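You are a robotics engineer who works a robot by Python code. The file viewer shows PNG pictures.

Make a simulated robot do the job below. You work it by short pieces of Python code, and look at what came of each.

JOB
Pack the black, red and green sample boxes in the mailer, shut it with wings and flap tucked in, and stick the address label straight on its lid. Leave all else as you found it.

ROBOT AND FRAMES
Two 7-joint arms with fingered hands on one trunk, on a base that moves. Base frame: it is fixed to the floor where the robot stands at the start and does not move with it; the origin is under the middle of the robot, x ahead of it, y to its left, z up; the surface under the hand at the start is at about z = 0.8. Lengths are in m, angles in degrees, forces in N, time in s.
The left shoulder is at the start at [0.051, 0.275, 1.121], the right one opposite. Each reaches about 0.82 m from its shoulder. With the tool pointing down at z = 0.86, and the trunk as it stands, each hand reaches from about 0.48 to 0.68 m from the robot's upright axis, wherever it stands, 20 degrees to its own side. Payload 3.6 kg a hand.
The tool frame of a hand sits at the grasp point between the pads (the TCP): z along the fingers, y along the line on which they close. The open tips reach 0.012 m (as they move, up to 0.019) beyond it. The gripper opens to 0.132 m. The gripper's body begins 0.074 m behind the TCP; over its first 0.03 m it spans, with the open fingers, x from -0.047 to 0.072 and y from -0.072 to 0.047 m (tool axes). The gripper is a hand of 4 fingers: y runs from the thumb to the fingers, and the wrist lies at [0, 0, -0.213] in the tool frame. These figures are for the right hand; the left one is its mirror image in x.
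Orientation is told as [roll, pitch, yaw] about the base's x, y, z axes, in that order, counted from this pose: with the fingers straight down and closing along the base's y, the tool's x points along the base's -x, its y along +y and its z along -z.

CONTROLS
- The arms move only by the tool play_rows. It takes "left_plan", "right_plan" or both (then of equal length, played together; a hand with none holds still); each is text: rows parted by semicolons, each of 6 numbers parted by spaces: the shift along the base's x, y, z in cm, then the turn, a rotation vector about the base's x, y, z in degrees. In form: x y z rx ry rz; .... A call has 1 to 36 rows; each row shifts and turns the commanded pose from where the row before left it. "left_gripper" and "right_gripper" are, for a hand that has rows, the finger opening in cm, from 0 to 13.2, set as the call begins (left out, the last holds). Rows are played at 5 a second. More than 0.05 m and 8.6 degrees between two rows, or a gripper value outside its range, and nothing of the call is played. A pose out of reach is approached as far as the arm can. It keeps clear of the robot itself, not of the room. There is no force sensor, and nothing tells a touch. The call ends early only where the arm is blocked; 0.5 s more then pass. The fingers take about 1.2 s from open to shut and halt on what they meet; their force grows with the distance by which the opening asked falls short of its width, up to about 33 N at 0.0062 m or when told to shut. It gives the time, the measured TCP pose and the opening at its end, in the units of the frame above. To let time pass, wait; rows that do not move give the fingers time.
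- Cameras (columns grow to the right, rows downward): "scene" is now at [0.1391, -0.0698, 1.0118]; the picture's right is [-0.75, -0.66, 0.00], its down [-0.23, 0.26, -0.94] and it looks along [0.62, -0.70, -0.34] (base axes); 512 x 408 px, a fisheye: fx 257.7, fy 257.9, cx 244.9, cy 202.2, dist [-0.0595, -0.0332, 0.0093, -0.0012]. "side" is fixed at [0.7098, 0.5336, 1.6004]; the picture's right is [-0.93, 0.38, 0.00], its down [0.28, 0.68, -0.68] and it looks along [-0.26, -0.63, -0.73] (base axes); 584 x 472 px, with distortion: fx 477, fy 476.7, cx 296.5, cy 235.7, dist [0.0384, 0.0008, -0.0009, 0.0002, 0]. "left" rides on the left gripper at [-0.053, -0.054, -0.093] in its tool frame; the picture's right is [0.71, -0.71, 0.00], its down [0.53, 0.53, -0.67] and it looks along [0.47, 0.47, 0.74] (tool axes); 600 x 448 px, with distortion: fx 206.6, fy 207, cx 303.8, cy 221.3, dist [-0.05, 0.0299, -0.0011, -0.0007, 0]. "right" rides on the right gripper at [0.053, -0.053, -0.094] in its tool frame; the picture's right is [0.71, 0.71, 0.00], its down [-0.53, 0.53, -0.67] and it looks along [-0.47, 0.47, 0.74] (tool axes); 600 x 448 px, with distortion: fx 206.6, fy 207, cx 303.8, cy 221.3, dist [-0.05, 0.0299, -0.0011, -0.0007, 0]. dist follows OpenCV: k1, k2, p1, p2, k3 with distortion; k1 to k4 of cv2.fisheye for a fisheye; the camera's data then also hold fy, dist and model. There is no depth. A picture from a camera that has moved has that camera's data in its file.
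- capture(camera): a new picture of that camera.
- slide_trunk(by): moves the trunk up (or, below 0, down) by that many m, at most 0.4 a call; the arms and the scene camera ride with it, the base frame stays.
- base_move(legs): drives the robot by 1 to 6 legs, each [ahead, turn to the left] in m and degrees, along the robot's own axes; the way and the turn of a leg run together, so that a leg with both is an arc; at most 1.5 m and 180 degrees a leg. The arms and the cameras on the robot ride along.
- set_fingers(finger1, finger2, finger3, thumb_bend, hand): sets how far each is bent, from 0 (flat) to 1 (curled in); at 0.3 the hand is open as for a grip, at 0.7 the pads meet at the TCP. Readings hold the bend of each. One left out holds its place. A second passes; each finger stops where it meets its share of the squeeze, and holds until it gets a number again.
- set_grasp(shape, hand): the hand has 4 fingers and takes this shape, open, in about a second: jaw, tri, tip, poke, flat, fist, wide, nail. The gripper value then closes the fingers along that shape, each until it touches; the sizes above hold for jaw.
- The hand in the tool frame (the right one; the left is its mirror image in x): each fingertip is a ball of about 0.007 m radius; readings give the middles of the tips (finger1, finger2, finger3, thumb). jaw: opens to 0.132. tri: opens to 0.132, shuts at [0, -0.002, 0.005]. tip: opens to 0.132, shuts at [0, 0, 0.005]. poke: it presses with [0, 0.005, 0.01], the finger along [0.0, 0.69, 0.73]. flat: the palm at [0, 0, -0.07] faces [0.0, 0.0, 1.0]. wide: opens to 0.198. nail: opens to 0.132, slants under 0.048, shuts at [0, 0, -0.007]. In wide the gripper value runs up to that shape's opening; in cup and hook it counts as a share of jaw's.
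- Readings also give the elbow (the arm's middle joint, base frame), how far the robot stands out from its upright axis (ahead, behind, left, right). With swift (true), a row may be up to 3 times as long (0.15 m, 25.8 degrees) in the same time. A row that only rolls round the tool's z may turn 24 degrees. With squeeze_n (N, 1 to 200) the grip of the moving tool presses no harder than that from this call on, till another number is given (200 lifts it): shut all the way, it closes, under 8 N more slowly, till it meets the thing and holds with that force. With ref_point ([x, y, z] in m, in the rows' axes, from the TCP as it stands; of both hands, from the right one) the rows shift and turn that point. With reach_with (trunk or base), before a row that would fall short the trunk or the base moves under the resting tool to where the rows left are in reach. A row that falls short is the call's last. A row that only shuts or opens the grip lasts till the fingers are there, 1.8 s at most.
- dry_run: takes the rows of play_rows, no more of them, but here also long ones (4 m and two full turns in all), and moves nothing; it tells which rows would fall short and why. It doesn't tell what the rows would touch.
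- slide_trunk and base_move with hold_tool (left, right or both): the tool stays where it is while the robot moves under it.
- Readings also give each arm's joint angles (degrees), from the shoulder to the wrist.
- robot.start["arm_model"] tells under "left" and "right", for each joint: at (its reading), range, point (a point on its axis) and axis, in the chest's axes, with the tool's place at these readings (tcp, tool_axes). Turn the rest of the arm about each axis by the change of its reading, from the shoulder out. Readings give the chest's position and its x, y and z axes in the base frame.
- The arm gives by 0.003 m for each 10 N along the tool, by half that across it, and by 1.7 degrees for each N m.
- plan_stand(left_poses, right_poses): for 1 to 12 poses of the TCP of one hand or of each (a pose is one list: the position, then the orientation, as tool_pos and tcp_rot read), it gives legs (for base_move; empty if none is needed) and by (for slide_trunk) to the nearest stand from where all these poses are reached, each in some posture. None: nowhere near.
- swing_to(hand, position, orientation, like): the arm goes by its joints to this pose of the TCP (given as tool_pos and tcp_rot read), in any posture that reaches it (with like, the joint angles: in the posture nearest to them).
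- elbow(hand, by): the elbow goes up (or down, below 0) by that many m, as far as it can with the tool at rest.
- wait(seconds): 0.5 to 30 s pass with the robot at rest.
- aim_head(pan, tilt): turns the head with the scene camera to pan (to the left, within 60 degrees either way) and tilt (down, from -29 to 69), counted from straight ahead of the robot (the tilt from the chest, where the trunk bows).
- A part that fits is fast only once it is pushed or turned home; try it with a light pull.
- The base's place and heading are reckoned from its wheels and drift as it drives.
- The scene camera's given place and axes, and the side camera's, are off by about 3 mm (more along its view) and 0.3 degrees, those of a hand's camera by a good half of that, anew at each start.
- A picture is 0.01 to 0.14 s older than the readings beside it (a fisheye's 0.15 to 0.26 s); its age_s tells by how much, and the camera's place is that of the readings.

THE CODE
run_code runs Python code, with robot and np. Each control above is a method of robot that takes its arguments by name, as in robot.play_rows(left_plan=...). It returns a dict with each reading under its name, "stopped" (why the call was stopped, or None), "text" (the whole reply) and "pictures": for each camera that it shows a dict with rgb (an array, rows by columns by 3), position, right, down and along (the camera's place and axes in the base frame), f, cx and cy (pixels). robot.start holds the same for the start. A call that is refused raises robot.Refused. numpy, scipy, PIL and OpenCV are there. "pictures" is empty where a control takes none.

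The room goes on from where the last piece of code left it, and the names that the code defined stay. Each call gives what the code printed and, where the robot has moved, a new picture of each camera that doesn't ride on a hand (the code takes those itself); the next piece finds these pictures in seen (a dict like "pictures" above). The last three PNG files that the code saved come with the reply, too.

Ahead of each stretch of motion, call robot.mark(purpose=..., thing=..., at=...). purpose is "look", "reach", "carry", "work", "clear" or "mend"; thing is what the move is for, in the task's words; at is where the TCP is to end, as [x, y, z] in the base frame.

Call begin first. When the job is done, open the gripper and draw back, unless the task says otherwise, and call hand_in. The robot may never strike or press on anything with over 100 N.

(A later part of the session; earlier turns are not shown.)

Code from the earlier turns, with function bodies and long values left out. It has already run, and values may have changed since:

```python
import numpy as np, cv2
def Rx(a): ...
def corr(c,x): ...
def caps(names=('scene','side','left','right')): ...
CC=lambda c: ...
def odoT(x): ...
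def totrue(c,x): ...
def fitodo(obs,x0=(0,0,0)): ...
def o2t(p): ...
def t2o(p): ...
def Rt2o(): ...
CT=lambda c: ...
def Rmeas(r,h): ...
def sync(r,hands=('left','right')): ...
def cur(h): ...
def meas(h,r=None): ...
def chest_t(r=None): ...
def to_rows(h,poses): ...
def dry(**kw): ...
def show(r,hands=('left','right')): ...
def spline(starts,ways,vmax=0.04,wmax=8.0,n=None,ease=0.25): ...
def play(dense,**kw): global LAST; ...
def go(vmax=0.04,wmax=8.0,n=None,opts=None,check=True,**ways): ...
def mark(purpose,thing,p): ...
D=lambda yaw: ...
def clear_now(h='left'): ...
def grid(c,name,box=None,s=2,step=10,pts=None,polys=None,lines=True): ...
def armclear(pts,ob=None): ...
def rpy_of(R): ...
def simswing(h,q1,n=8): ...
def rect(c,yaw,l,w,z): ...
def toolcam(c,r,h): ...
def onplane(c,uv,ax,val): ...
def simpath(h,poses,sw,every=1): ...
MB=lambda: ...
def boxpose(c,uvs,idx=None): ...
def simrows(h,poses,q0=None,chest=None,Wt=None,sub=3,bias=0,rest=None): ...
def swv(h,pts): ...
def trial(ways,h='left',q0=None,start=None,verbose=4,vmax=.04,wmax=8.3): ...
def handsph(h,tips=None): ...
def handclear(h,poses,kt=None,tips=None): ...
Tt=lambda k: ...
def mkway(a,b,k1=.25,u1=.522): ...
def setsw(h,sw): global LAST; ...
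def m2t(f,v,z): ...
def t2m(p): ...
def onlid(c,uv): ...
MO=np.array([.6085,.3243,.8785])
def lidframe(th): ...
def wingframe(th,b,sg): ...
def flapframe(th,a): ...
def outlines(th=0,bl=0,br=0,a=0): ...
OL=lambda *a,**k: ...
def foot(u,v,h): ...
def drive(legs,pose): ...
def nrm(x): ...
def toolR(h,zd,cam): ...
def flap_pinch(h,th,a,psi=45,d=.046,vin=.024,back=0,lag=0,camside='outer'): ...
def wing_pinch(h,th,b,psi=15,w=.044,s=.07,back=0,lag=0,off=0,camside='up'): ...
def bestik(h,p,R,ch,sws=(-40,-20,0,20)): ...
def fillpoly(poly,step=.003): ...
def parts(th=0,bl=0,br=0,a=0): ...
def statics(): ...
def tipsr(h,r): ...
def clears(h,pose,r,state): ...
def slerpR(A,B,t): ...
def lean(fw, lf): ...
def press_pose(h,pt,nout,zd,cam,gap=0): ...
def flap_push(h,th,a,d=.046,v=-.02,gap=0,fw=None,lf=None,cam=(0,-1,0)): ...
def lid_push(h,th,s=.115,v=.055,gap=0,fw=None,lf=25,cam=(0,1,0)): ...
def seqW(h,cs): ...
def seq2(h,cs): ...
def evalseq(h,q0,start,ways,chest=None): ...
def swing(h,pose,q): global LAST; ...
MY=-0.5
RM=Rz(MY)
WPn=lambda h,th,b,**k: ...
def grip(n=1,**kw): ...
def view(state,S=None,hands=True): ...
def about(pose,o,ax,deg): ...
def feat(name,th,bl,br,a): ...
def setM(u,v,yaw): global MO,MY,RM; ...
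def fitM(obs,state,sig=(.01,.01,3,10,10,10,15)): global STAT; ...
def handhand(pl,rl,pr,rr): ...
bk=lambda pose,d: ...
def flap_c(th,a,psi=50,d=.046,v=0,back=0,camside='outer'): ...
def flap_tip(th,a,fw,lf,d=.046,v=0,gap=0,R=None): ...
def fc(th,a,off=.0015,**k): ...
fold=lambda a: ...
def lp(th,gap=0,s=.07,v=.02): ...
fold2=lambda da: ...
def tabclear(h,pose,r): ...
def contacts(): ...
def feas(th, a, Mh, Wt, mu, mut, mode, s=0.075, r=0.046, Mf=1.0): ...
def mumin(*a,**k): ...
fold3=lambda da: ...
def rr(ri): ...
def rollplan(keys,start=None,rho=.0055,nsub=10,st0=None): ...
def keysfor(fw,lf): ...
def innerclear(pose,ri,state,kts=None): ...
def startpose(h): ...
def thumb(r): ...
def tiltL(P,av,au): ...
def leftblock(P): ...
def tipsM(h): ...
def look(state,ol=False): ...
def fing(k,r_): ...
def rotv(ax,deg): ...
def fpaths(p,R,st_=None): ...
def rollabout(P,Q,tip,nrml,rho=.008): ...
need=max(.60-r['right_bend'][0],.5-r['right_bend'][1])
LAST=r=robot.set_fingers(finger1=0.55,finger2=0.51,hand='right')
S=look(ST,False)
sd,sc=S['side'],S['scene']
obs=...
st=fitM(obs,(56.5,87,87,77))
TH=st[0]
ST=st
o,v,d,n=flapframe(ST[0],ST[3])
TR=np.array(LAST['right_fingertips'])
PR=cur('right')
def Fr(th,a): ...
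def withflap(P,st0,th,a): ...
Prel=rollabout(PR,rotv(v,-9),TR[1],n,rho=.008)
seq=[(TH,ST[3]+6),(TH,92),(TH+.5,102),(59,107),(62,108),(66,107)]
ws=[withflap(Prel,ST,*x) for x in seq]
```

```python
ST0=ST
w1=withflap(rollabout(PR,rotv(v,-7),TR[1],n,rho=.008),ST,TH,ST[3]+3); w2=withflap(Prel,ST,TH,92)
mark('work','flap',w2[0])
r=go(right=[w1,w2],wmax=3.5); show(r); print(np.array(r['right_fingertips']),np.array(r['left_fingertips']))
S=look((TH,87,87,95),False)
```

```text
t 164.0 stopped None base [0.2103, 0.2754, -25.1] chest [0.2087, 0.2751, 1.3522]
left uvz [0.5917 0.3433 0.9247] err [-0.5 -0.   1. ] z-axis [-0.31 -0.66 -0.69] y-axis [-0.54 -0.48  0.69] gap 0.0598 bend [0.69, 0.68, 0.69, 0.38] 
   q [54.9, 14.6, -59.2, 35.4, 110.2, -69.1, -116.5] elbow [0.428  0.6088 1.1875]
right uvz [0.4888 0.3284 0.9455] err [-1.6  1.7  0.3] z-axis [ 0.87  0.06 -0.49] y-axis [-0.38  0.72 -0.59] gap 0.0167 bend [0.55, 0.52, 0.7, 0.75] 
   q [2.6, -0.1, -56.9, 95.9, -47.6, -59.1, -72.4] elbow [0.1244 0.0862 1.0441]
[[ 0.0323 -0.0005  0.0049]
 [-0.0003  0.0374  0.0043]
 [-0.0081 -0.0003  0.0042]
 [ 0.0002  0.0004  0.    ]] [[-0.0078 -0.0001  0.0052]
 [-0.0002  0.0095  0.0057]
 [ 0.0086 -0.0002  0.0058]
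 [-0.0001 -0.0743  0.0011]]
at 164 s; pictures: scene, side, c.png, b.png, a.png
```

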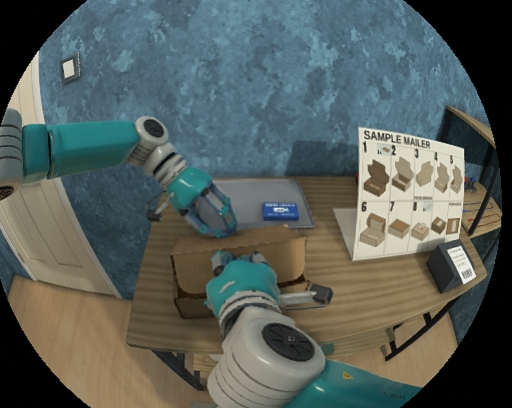

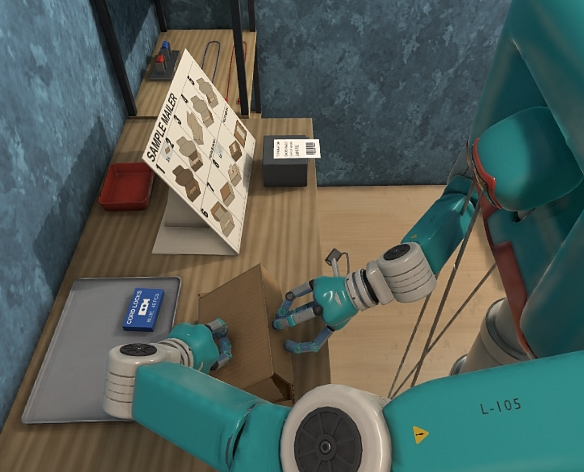

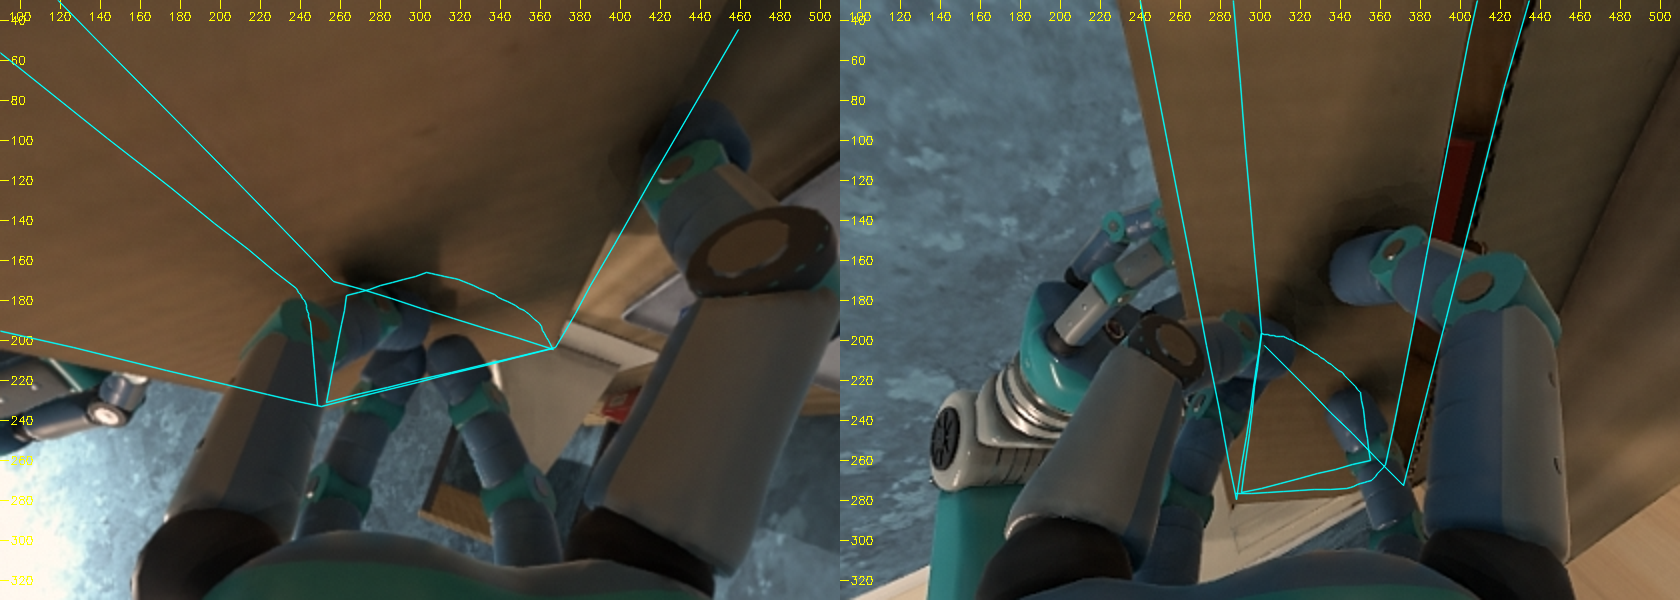

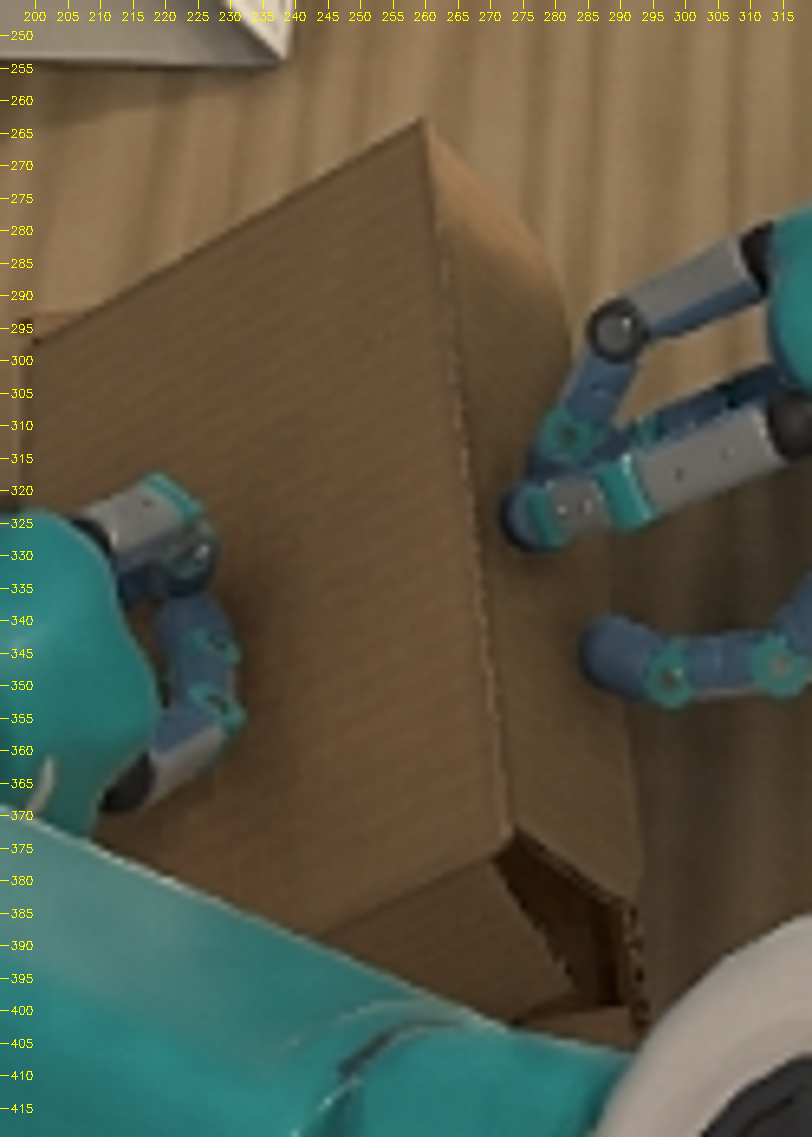

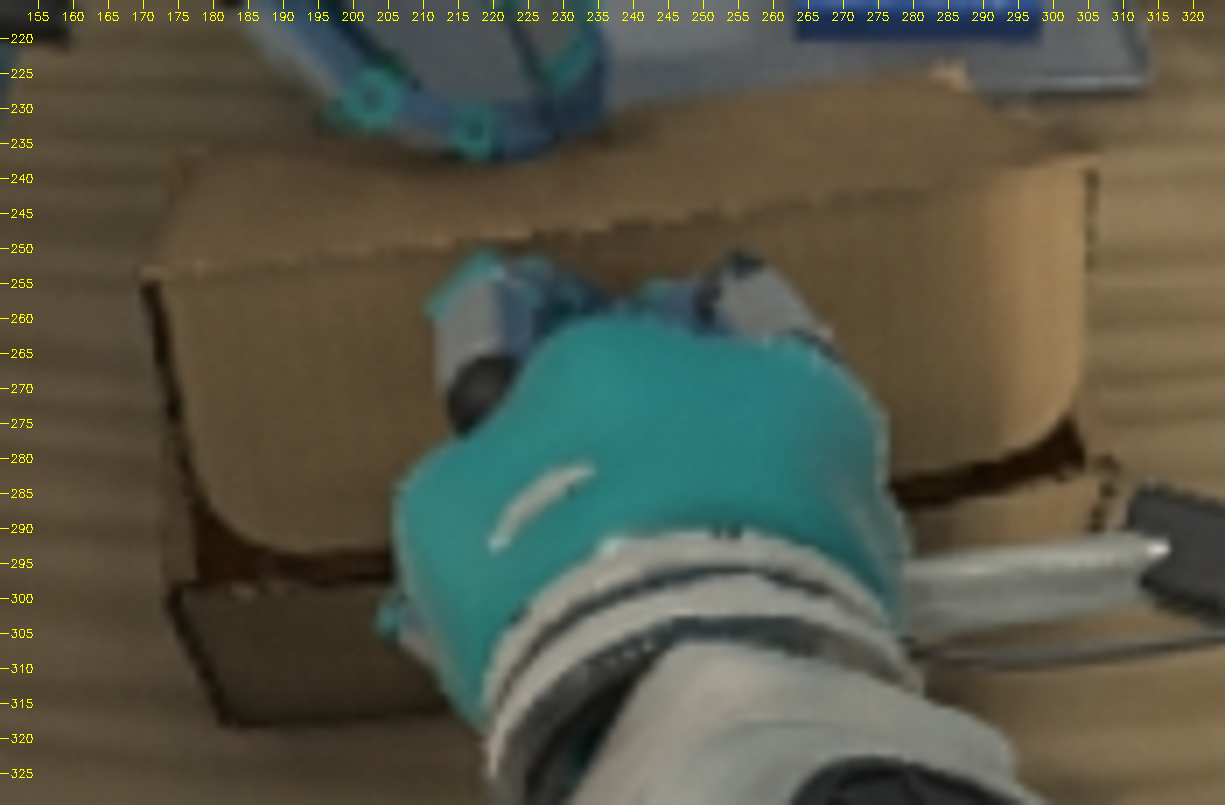

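```python
sd,sc=S['side'],S['scene']
obs=[(sd,'cornerR',(260,262.7)),(sd,'cornerL',(272.5,375)),(sd,'crease',(264.3,300)),(sd,'crease',(269,345)),(sd,'flapedge',(282.7,297)),(sd,'flapedge',(293,375)),
(sd,'FLt',(294.2,404.3)),(sd,'BRt',(197,293.5)),
(sc,'cornerL',(169.5,253.3)),(sc,'cornerR',(306.3,237)),(sc,'flapedge',(196,293.5)),(sc,'flapedge',(286,281.7)),(sc,'FLt',(173.3,298.7)),(sc,'FLb',(181.5,317.7)),(sc,'FRt',(309.3,281.3)),(sc,'BRt',(287.3,223.5))]
st=fitM(obs,(56.5,87,87,93)); TH=st[0]; ST=st; contacts(); tipsM('left'); tipsM('right')
for th,a in ((TH,ST[3]),(57,102),(58,106),(60,107),(62,107),(64,107),(66,106)):
    o,v,d,n=flapframe(th,a); print(th,a,(t2m(o+.068*d)*1000).round(1))
```

```text
pose [0.6319 0.3329 5.8169] th,bl,br,a [56.3 87.  87.  93.2] res [ 0.2  1.1 -0.6  0.3 -0.3 -0.3  0.2  0.7  0.   0.   1.1 -0.3  0.2  0.5  0.2  0.6 -1.  -1.  -0.3  0.1  0.5  0.7  0.7 -0.7 -0.6 -0.2]
left tips (v,s,n) [[16.4, 61.4, -8.3], [7.0, 66.0, -14.7], [5.2, 53.3, -17.2], [44.9, -6.7, 2.9]]
right tips (v,d,n) [[-11.8, 46.4, -11.0], [38.2, 47.0, -10.1], [15.1, 16.2, -11.6], [10.2, 23.0, -15.8]]
left [[46.5, 16.4, 40.9], [46.8, 7.0, 48.8], [34.8, 5.2, 43.9], [-4.0, 44.9, -6.1]]
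right [[150.7, -11.8, 44.0], [150.3, 38.2, 43.1], [136.0, 15.1, 70.4], [143.1, 10.2, 66.6]]
56.32340902784267 93.24061764139778 [152.2   0.   19.8]
57 102 [143.    0.   13.6]
58 106 [138.7  -0.    9.6]
60 107 [137.8   0.    4.5]
62 107 [137.9  -0.   -0.3]
64 107 [137.8   0.   -5.1]
66 106 [138.7   0.   -9.8]
at 164 s; pictures: none, as the robot has not moved
```

```python
PR=cur('right'); ST1=ST
ws=[withflap(PR,ST1,*x) for x in ((56.8,101),(58.5,107.5))]
mark('work','flap',ws[-1][0])
r=go(right=ws,wmax=3.5); show(r); print(np.array(r['right_fingertips']))
S=look((58.5,87,87,107.5),False)
```

```text
t 166.0 stopped None base [0.2103, 0.2754, -25.1] chest [0.2091, 0.2749, 1.3521]
left uvz [0.5925 0.3422 0.9234] err [ 0.3 -1.1 -0.3] z-axis [-0.31 -0.66 -0.69] y-axis [-0.54 -0.48  0.69] gap 0.0525 bend [0.69, 0.68, 0.69, 0.35] 
   q [54.8, 14.6, -59.3, 35.4, 110.2, -69.1, -116.4] elbow [0.4236 0.61   1.1898]
right uvz [0.4913 0.3275 0.9352] err [-0.5  0.6  0.7] z-axis [ 0.97  0.07 -0.22] y-axis [-0.2   0.73 -0.65] gap 0.0168 bend [0.55, 0.54, 0.7, 0.77] 
   q [2.8, 1.8, -61.2, 84.2, -75.8, -51.5, -43.7] elbow [0.1235 0.0776 1.0391]
[[ 0.0311 -0.0006  0.0064]
 [ 0.0006  0.0343  0.0038]
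 [-0.0081 -0.0003  0.0042]
 [-0.0003  0.0015 -0.0004]]
at 166 s; pictures: scene, side, c.png, b.png, a.png
```

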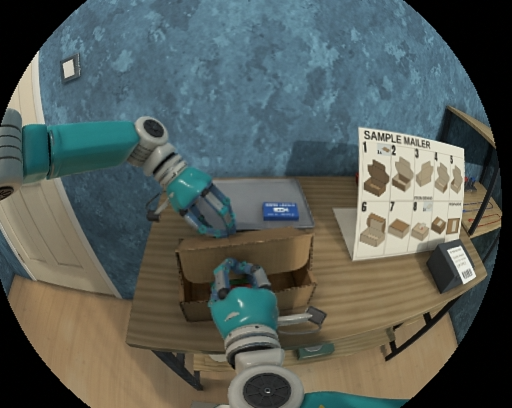

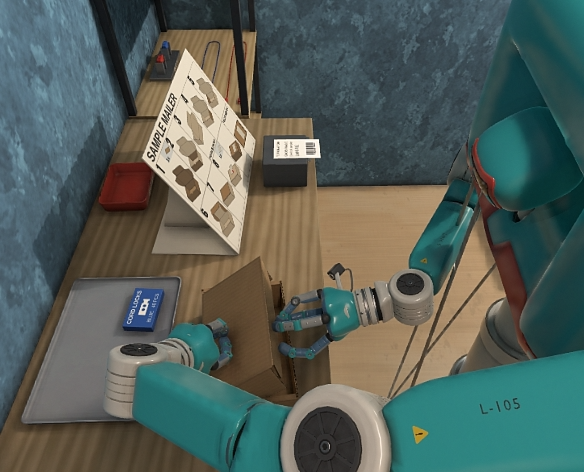

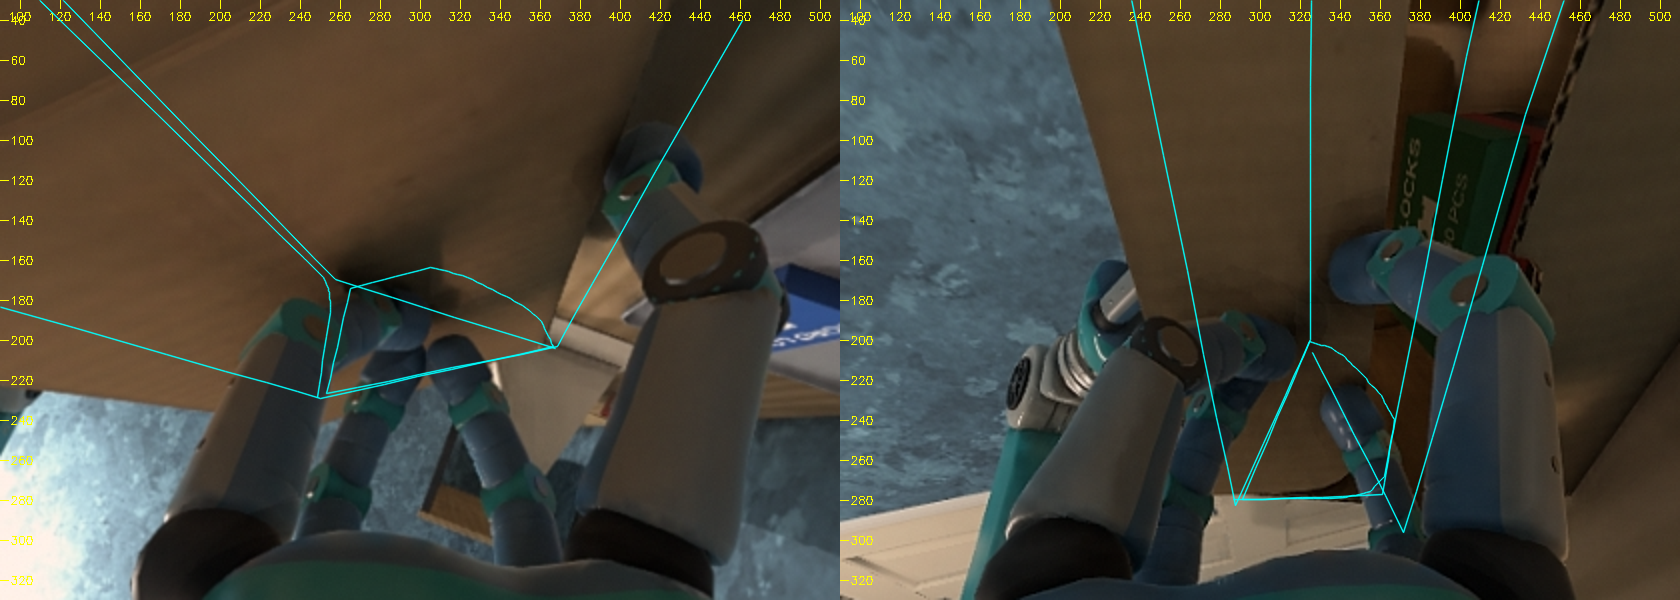

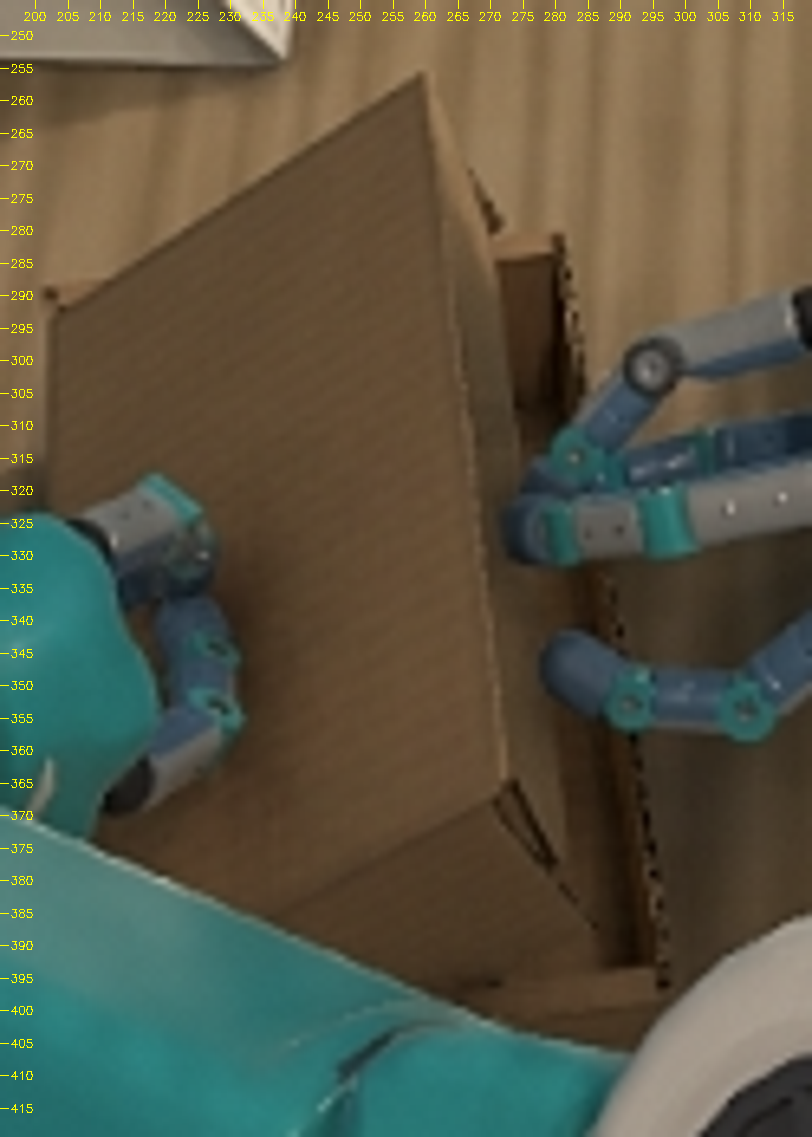

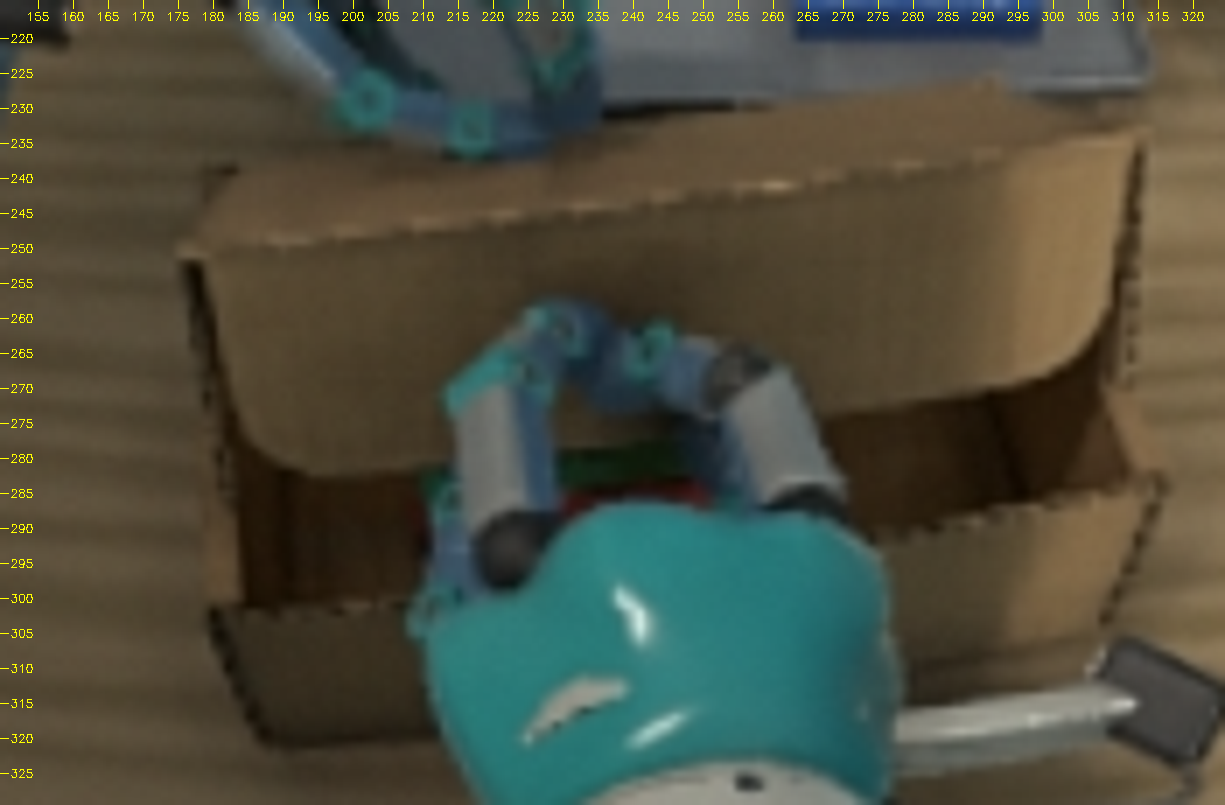

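```python
sd,sc=S['side'],S['scene']
obs=[(sd,'cornerR',(260,255.3)),(sd,'cornerL',(272.5,367)),(sd,'crease',(264.8,300)),(sd,'crease',(269.7,345)),(sd,'flapedge',(272.8,300)),(sd,'flapedge',(281.3,370)),
(sd,'FLt',(297.5,398.3)),(sd,'BRt',(201,289)),(sd,'FRt',(281.2,280.5)),
(sc,'cornerL',(174.5,250.5)),(sc,'cornerR',(313,234)),(sc,'flapedge',(200,282)),(sc,'flapedge',(286,271)),(sc,'FLt',(179,301.5)),(sc,'FLb',(187.5,321)),(sc,'FRt',(316.3,283.5)),(sc,'BRt',(292,225.5))]
setM(MO[0]-.007,MO[1]-.01,MY); st=fitM(obs,(52,87,87,115)); TH=st[0]; ST=st; contacts(); tipsM('left'); tipsM('right'); print(np.array(LAST['left_fingertips']))
o,v,d,n=flapframe(ST[0],ST[3]); print((t2m(o+.068*d)*1000).round(1))
```

```text
pose [0.6261 0.323  5.8175] th,bl,br,a [ 52.4  87.   87.  115.3] res [ 0.2  1.5 -0.7 -0.3 -0.  -0.2 -0.2 -0.3  0.3 -0.3  0.8 -0.3  0.1 -0.4  0.2 -0.   0.2 -0.2  0.5  0.2 -0.5  0.5 -0.5  0.2 -0.1 -0.8 -0.1 -0.5]
left tips (v,s,n) [[24.5, 55.1, -7.6], [15.1, 60.1, -13.7], [13.3, 47.6, -17.0], [47.1, -7.2, 1.1]]
right tips (v,d,n) [[-2.9, 56.5, -9.0], [43.5, 56.6, -10.4], [23.2, 27.3, -10.4], [19.5, 34.3, -15.2]]
left [[39.0, 24.5, 39.6], [39.3, 15.1, 47.5], [27.3, 13.3, 42.5], [-5.1, 47.1, -5.3]]
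right [[132.9, -2.9, 33.0], [134.3, 43.5, 33.2], [128.1, 23.2, 61.9], [134.2, 19.5, 56.0]]
[[-0.0078 -0.0001  0.0052]
 [-0.0002  0.0095  0.0057]
 [ 0.0086 -0.0002  0.0058]
 [ 0.     -0.0665  0.0058]]
[126.6   0.   19.9]
at 166 s; pictures: none, as the robot has not moved
```

```python
PR=cur('right'); PLf=cur('left'); ST2=ST; s_,n_,v_=lidframe(TH); AXc=np.cross(s_,n_)
ct=PLf[0]+PLf[1]@np.array(LAST['left_fingertips'])[3]
def leftat(th): return about(PLf,ct,AXc,(th-ST2[0])*.93)
def rightat(th,a,slip):
    p,R=withflap(PR,ST2,th,a); return p-slip*flapframe(th,a)[2],R
for th,a,sl in ((56,111,.001),(60,108,.002),(63,106,.003),(66,105,.004)):
    P=leftat(th); s2,n2,v2=lidframe(th); off=meas('left')[0]-PLf[0]
    print(th,[(((P[0]+off+P[1]@t-MO)@np.c_[v2,s2,n2])*1000).round(1).tolist() for t in np.array(LAST['left_fingertips'])[:3]],innerclear(rightat(th,a,sl),(.031,.034),(th,87,87,a)),handhand(P,np.array([.008,.008,.008,.066]),rightat(th,a,sl),np.array([.031,.034,.008,.008])))
trial([leftat(60),leftat(66)],h='left',verbose=0); trial([rightat(60,108,.002),rightat(66,105,.004)],h='right',verbose=0)
mark('work','lid',rightat(60,108,.002)[0])
r=go(left=[leftat(56),leftat(60)],right=[rightat(56,111,.001),rightat(60,108,.002)],vmax=.005,wmax=2); show(r)
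S=look((60,87,87,108),False)
```

```text
56 [[24.5, 55.2, -7.4], [15.1, 60.1, -13.6], [13.3, 47.6, -16.8]] {'f1': [0, 19], 'f2': [-1, 20], 'out': [22, 64], 'body': [85, 83]} 73
60 [[24.5, 55.2, -7.3], [15.1, 60.2, -13.4], [13.3, 47.6, -16.6]] {'f1': [0, 12], 'f2': [-1, 13], 'out': [22, 56], 'body': [85, 83]} 74
63 [[24.5, 55.3, -7.1], [15.1, 60.2, -13.3], [13.3, 47.7, -16.5]] {'f1': [0, 6], 'f2': [-1, 7], 'out': [22, 51], 'body': [85, 82]} 74
66 [[24.5, 55.4, -7.0], [15.1, 60.3, -13.2], [13.3, 47.7, -16.3]] {'f1': [0, 0], 'f2': [-1, 1], 'out': [22, 45], 'body': [85, 81]} 74
rows 4 min clear 0.386 at 0, max err 0.000, joint margin 38 end [  50.   23.  -64.   58.  100.  -54. -108.] -19
rows 3 min clear 0.379 at 2, max err 0.000, joint margin 25 end [  4.   2. -65.  75. -85. -54. -30.] -84
t 167.6 stopped None base [0.2103, 0.2754, -25.1] chest [0.2087, 0.2755, 1.3522]
left uvz [0.587  0.3428 0.9204] err [0.7 0.1 1.6] z-axis [-0.22 -0.65 -0.73] y-axis [-0.61 -0.49  0.62] gap 0.0544 bend [0.71, 0.68, 0.69, 0.36] 
   q [51.6, 20.4, -61.5, 50.9, 104.4, -60.3, -110.0] elbow [0.4208 0.6447 1.1833]
right uvz [0.4806 0.3263 0.9198] err [-1.4  0.4 -0.9] z-axis [ 0.97  0.08 -0.21] y-axis [-0.2   0.74 -0.65] gap 0.0166 bend [0.55, 0.52, 0.7, 0.77] 
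   q [2.3, 2.1, -62.5, 81.8, -78.8, -51.8, -39.3] elbow [0.1196 0.0774 1.0417]
at 168 s; pictures: scene, side, c.png, b.png, a.png
```

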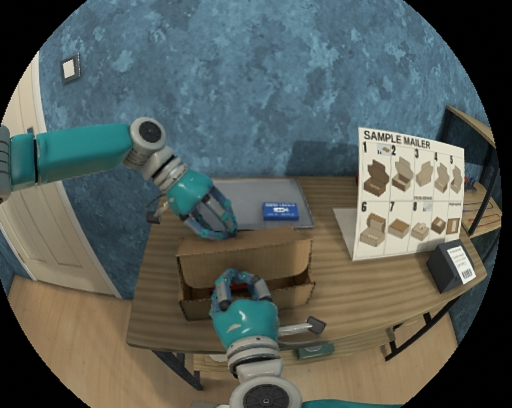

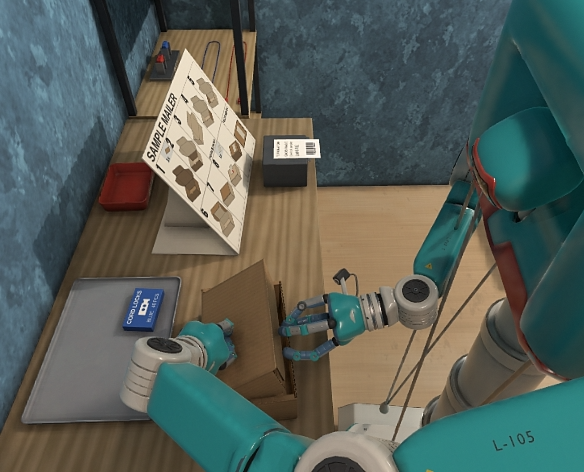

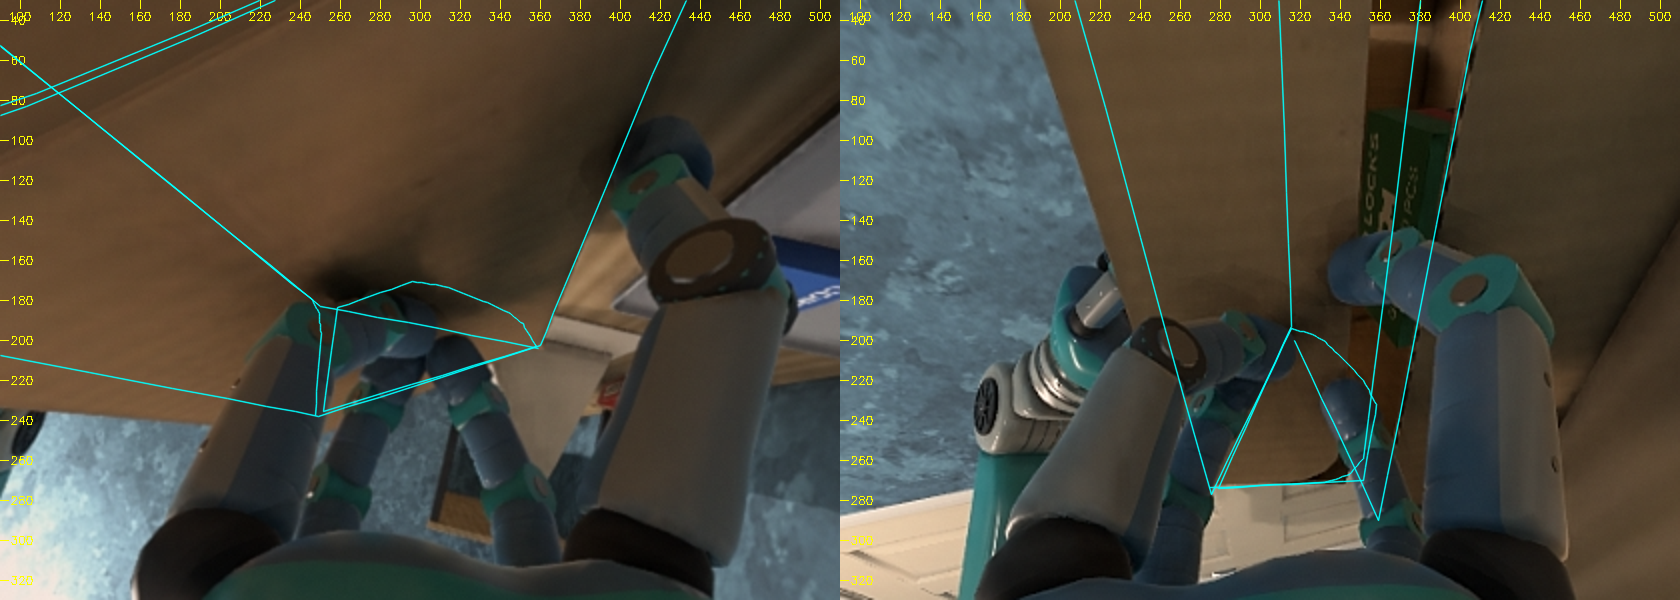

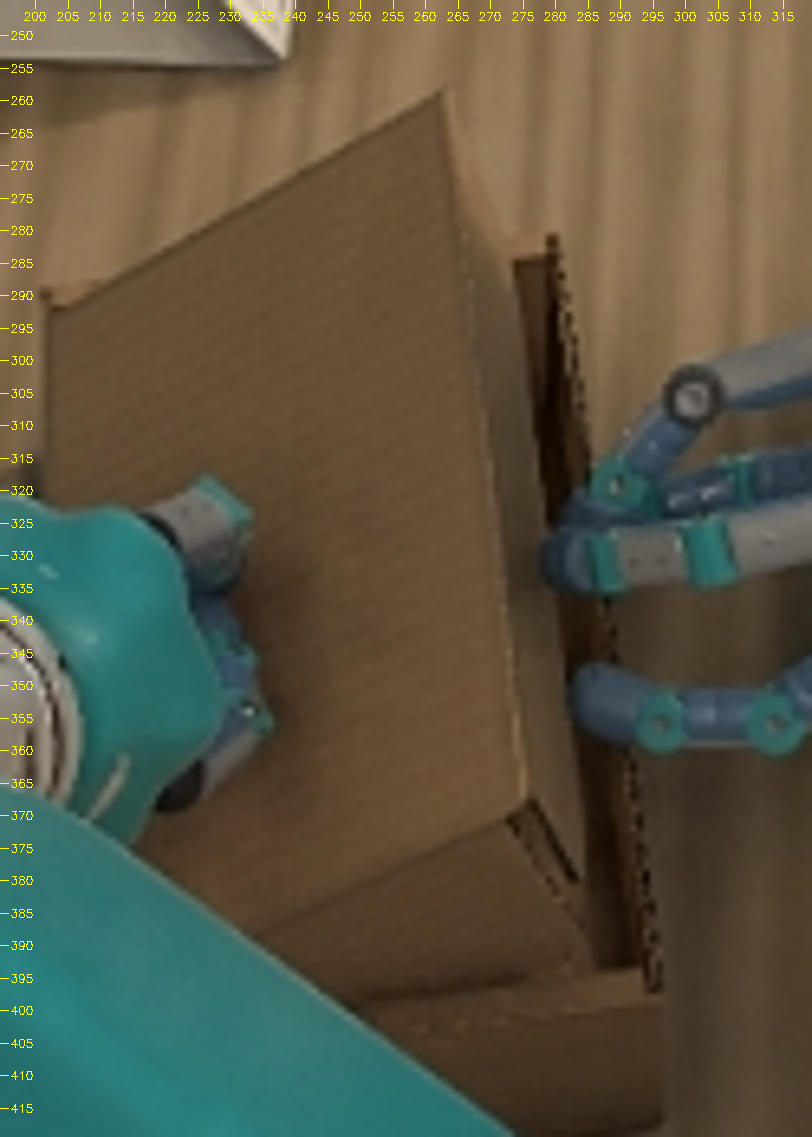

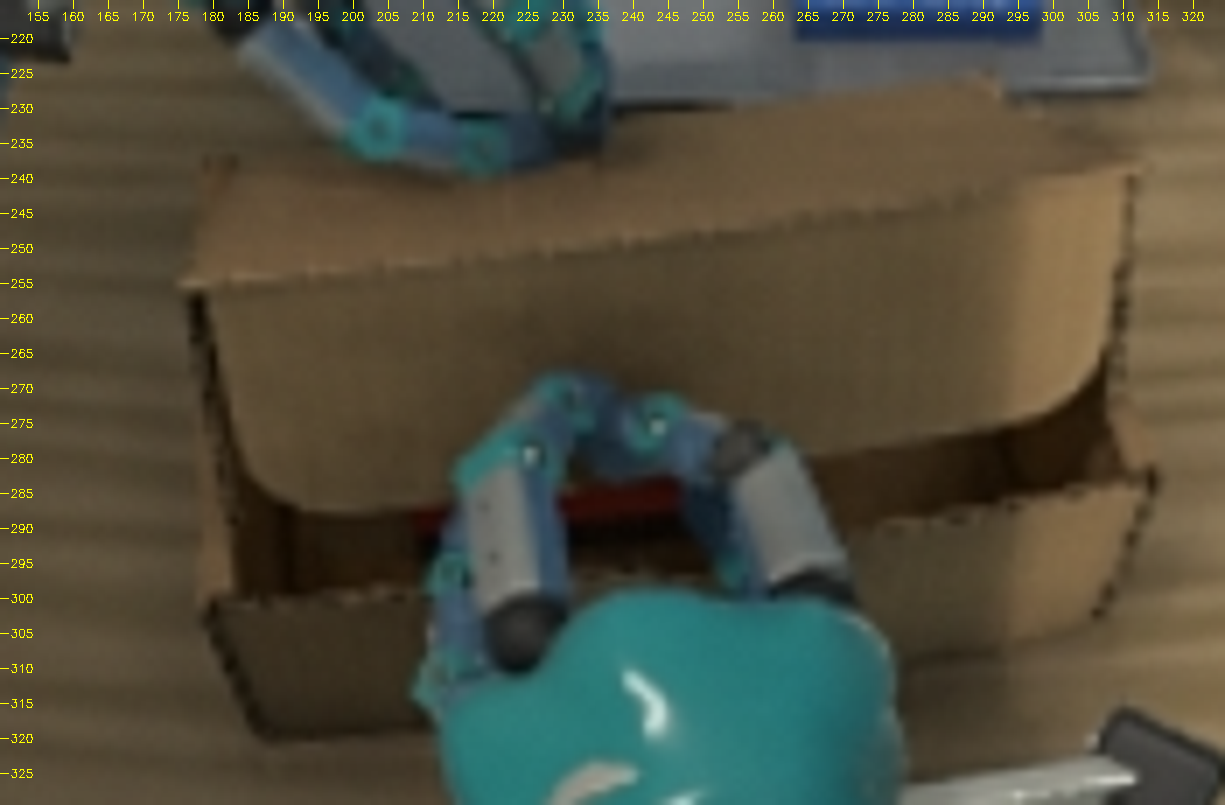

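```python
sd,sc=S['side'],S['scene']
obs=[(sd,'cornerR',(263,258.3)),(sd,'cornerL',(275,370)),(sd,'crease',(267.8,300)),(sd,'crease',(272.5,345)),(sd,'flapedge',(275.3,300)),(sd,'flapedge',(284.3,372)),
(sd,'FLt',(296.5,398.7)),(sd,'BRt',(200.7,289)),(sd,'FRt',(280.3,280.7)),(sd,'FLb',(296.5,417.5)),
(sc,'cornerL',(174.8,255.3)),(sc,'cornerR',(312.7,238.3)),(sc,'flapedge',(200,287.7)),(sc,'flapedge',(286,276.3)),(sc,'FLt',(178.3,301)),(sc,'FLb',(187,320.3)),(sc,'FRt',(315,282.7)),(sc,'BRt',(291.7,225))]
st=fitM(obs,(56,87,87,111)); TH=st[0]; ST=st; contacts(); tipsM('left'); tipsM('right'); print(np.array(LAST['left_fingertips']),np.array(LAST['right_fingertips']))
o,v,d,n=flapframe(ST[0],ST[3]); print((t2m(o+.068*d)*1000).round(1))
grid(CT(S['right']),'c.png',(240,90,460,300),5,step=10,lines=False)
grid(CT(S['left']),'a.png',(200,60,480,280),4,step=10,lines=False)
grid(CT(S['side']),'b.png',(255,295,320,380),12,step=5,lines=False)
```

```text
pose [0.6275 0.3236 5.7224] th,bl,br,a [ 56.1  87.   87.  110.4] res [-0.2  1.3 -0.3 -0.7 -0.6 -0.5  0.2  0.1  0.3 -0.1  0.5  0.   0.4 -0.2  0.5  1.   0.5  0.3  0.1  0.7 -0.3 -0.1 -0.1  0.1 -0.4  0.1  0.6 -0.6 -0.2 -0.4]
left tips (v,s,n) [[23.6, 57.0, -6.5], [15.6, 62.8, -10.3], [13.9, 50.4, -14.3], [50.9, -7.1, 0.1]]
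right tips (v,d,n) [[-3.8, 66.1, -12.4], [43.8, 66.3, -10.1], [22.3, 36.8, -14.8], [18.6, 44.0, -19.3]]
left [[43.7, 23.6, 37.2], [46.4, 15.6, 43.5], [33.9, 13.9, 40.0], [-5.9, 50.9, -4.1]]
right [[144.9, -3.8, 17.5], [142.7, 43.8, 16.8], [140.4, 22.3, 46.6], [146.5, 18.6, 40.6]]
[[-0.0054  0.0003  0.0046]
 [-0.0002  0.0095  0.0057]
 [ 0.0086 -0.0002  0.0058]
 [-0.0006 -0.0695  0.004 ]] [[ 0.0311 -0.0006  0.0064]
 [ 0.      0.0354  0.0078]
 [-0.0081 -0.0003  0.0042]
 [-0.0003  0.0015 -0.0004]]
[133.3  -0.   12.8]
at 168 s; pictures: c.png, a.png, b.png
```

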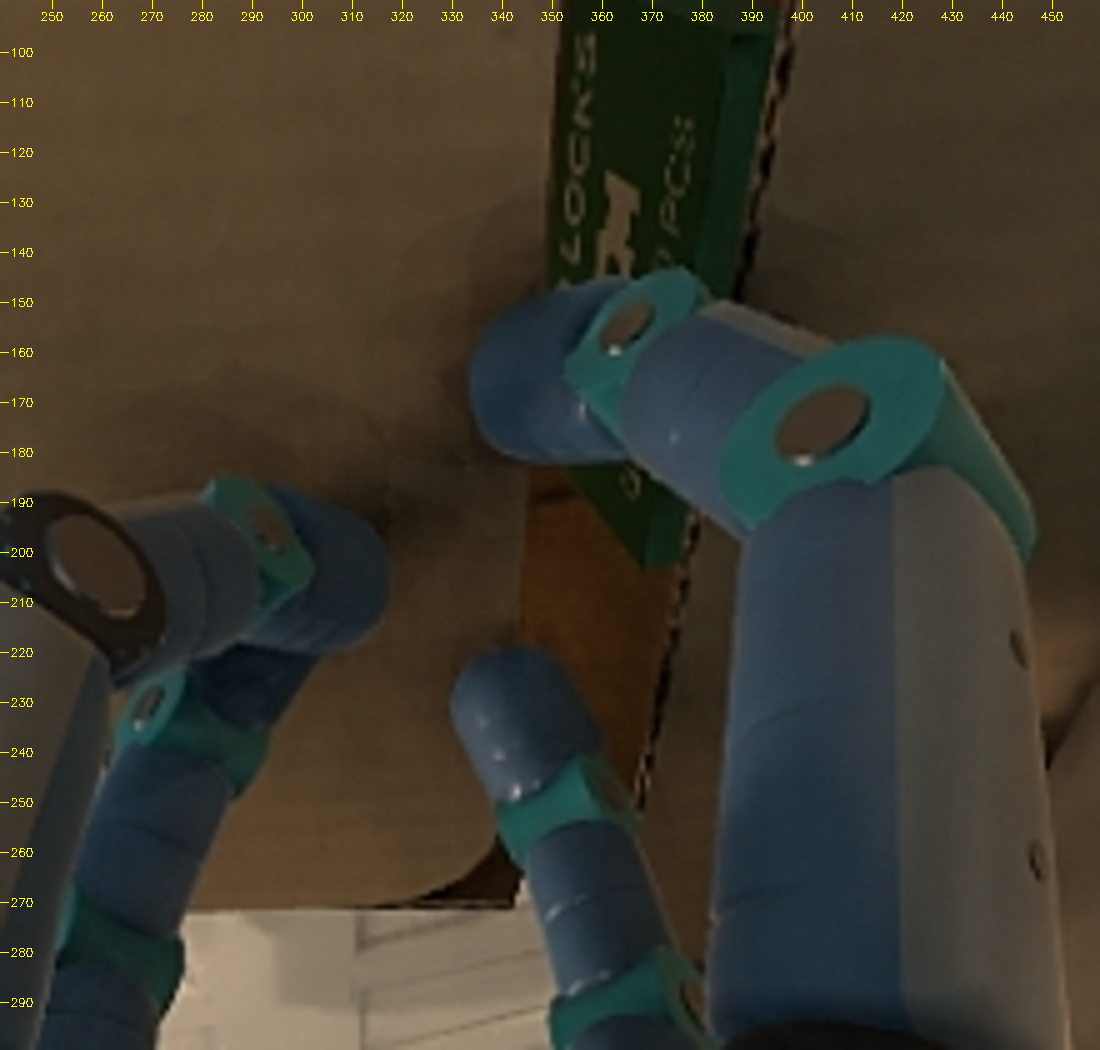

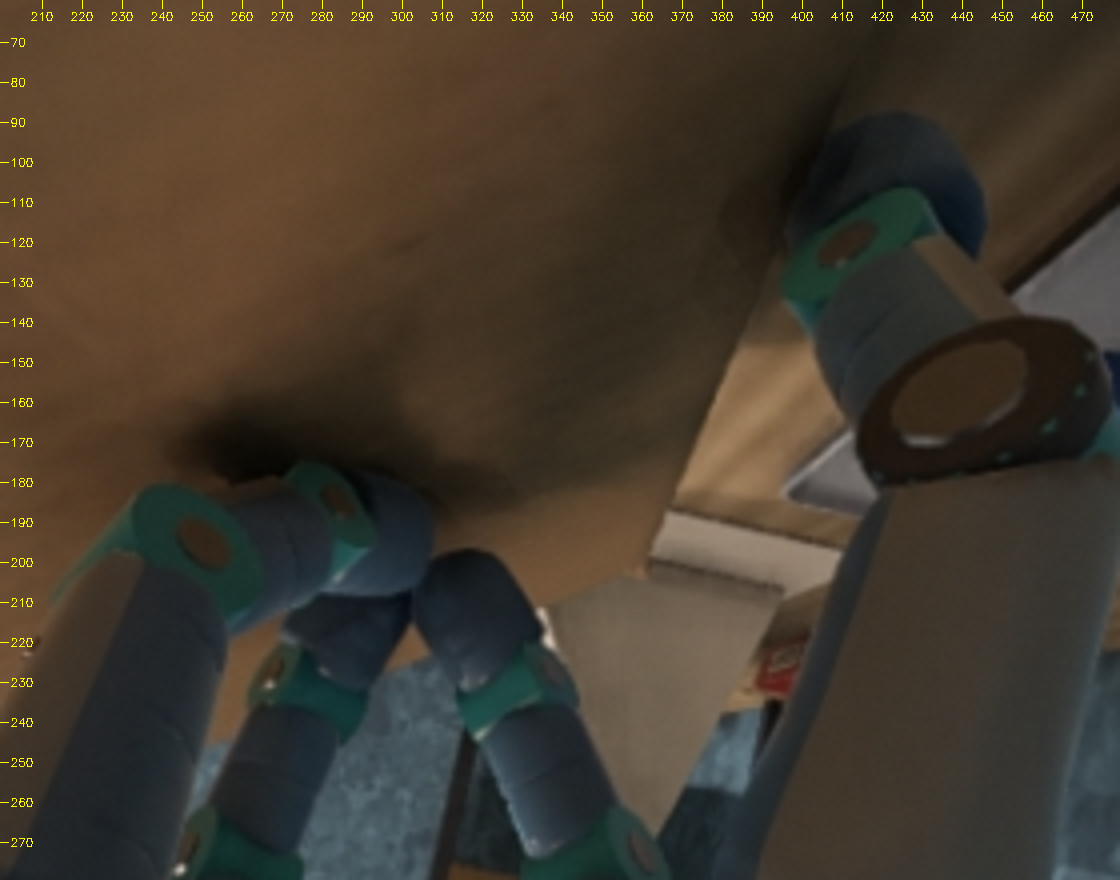

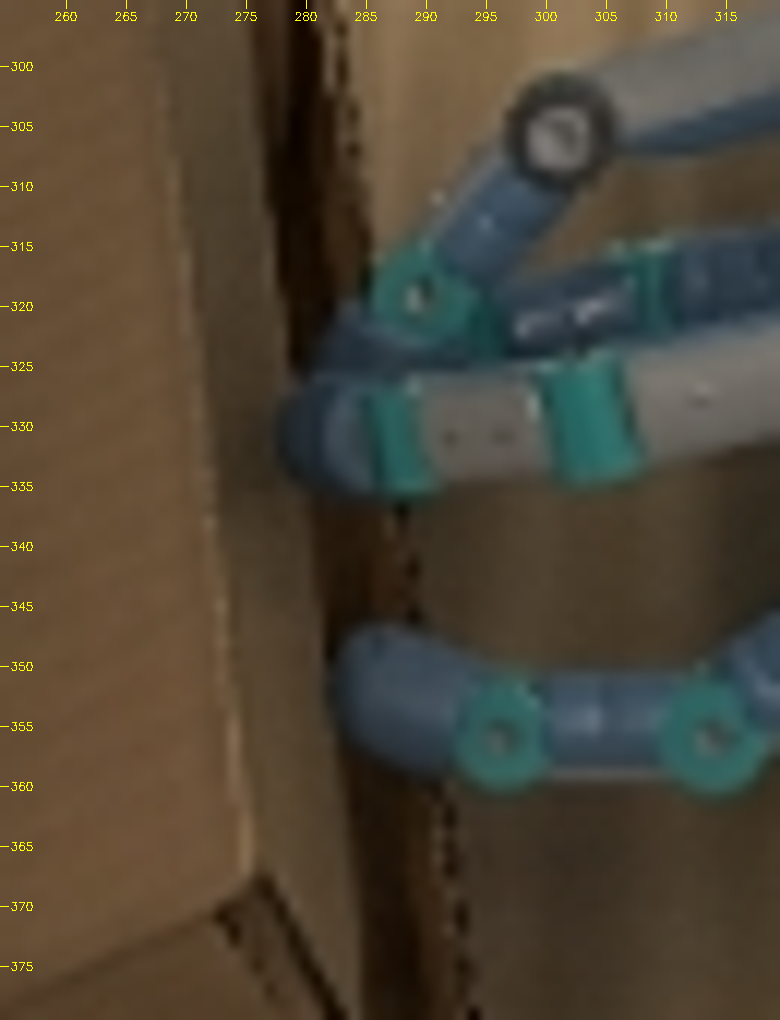

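```python
PR=cur('right'); w=(PR[0]-RM[:,0]*.002+np.array([0,0,.002]),PR[1])
wl=[leftat(66),leftat(73)]
for th,P in zip((62,67),wl): print(clears('left',P,np.array([.006,.0095,.0086,.0695]),(th,87,87,106)),handhand(P,np.array([.008,.008,.008,.069]),w,np.array([.031,.035,.008,.008])))
mark('work','lid',wl[-1][0])
r=go(left=wl,right=[((PR[0]+w[0])/2+[0,0,.001],PR[1]),w],vmax=.005,wmax=2); show(r); print(np.array(LAST['left_fingertips']),np.array(LAST['right_fingertips']))
S=look((66,87,87,106),False)
```

```text
{'lid': -6, 'wl': 23, 'wr': 111, 'flap': 53, 'walls': 42, 'card': 269, 'table': 64} 67
{'lid': -8, 'wl': 22, 'wr': 110, 'flap': 49, 'walls': 42, 'card': 269, 'table': 64} 55
t 169.6 stopped None base [0.2103, 0.2754, -25.1] chest [0.2088, 0.2766, 1.3531]
left uvz [0.5782 0.342  0.9131] err [0.5 0.2 4.2] z-axis [-0.06 -0.63 -0.77] y-axis [-0.73 -0.5   0.47] gap 0.0567 bend [0.72, 0.68, 0.69, 0.34] 
   q [49.2, 26.3, -67.1, 66.3, 94.6, -46.8, -103.5] elbow [0.4113 0.6783 1.1796]
right uvz [0.4779 0.3257 0.9213] err [-2.1  0.  -1.4] z-axis [ 0.97  0.08 -0.21] y-axis [-0.2   0.74 -0.65] gap 0.0166 bend [0.55, 0.53, 0.7, 0.76] 
   q [1.9, 2.3, -62.6, 82.4, -78.8, -52.0, -39.7] elbow [0.1159 0.0759 1.0419]
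[[-0.0033 -0.0003  0.0031]
 [-0.0005  0.0101  0.0066]
 [ 0.0086 -0.0002  0.0058]
 [ 0.     -0.0721  0.0052]] [[ 0.0311 -0.0006  0.0064]
 [-0.0011  0.0328  0.0079]
 [-0.0081 -0.0003  0.0042]
 [-0.0003  0.0015 -0.0004]]
at 170 s; pictures: scene, side, c.png, b.png, a.png
```

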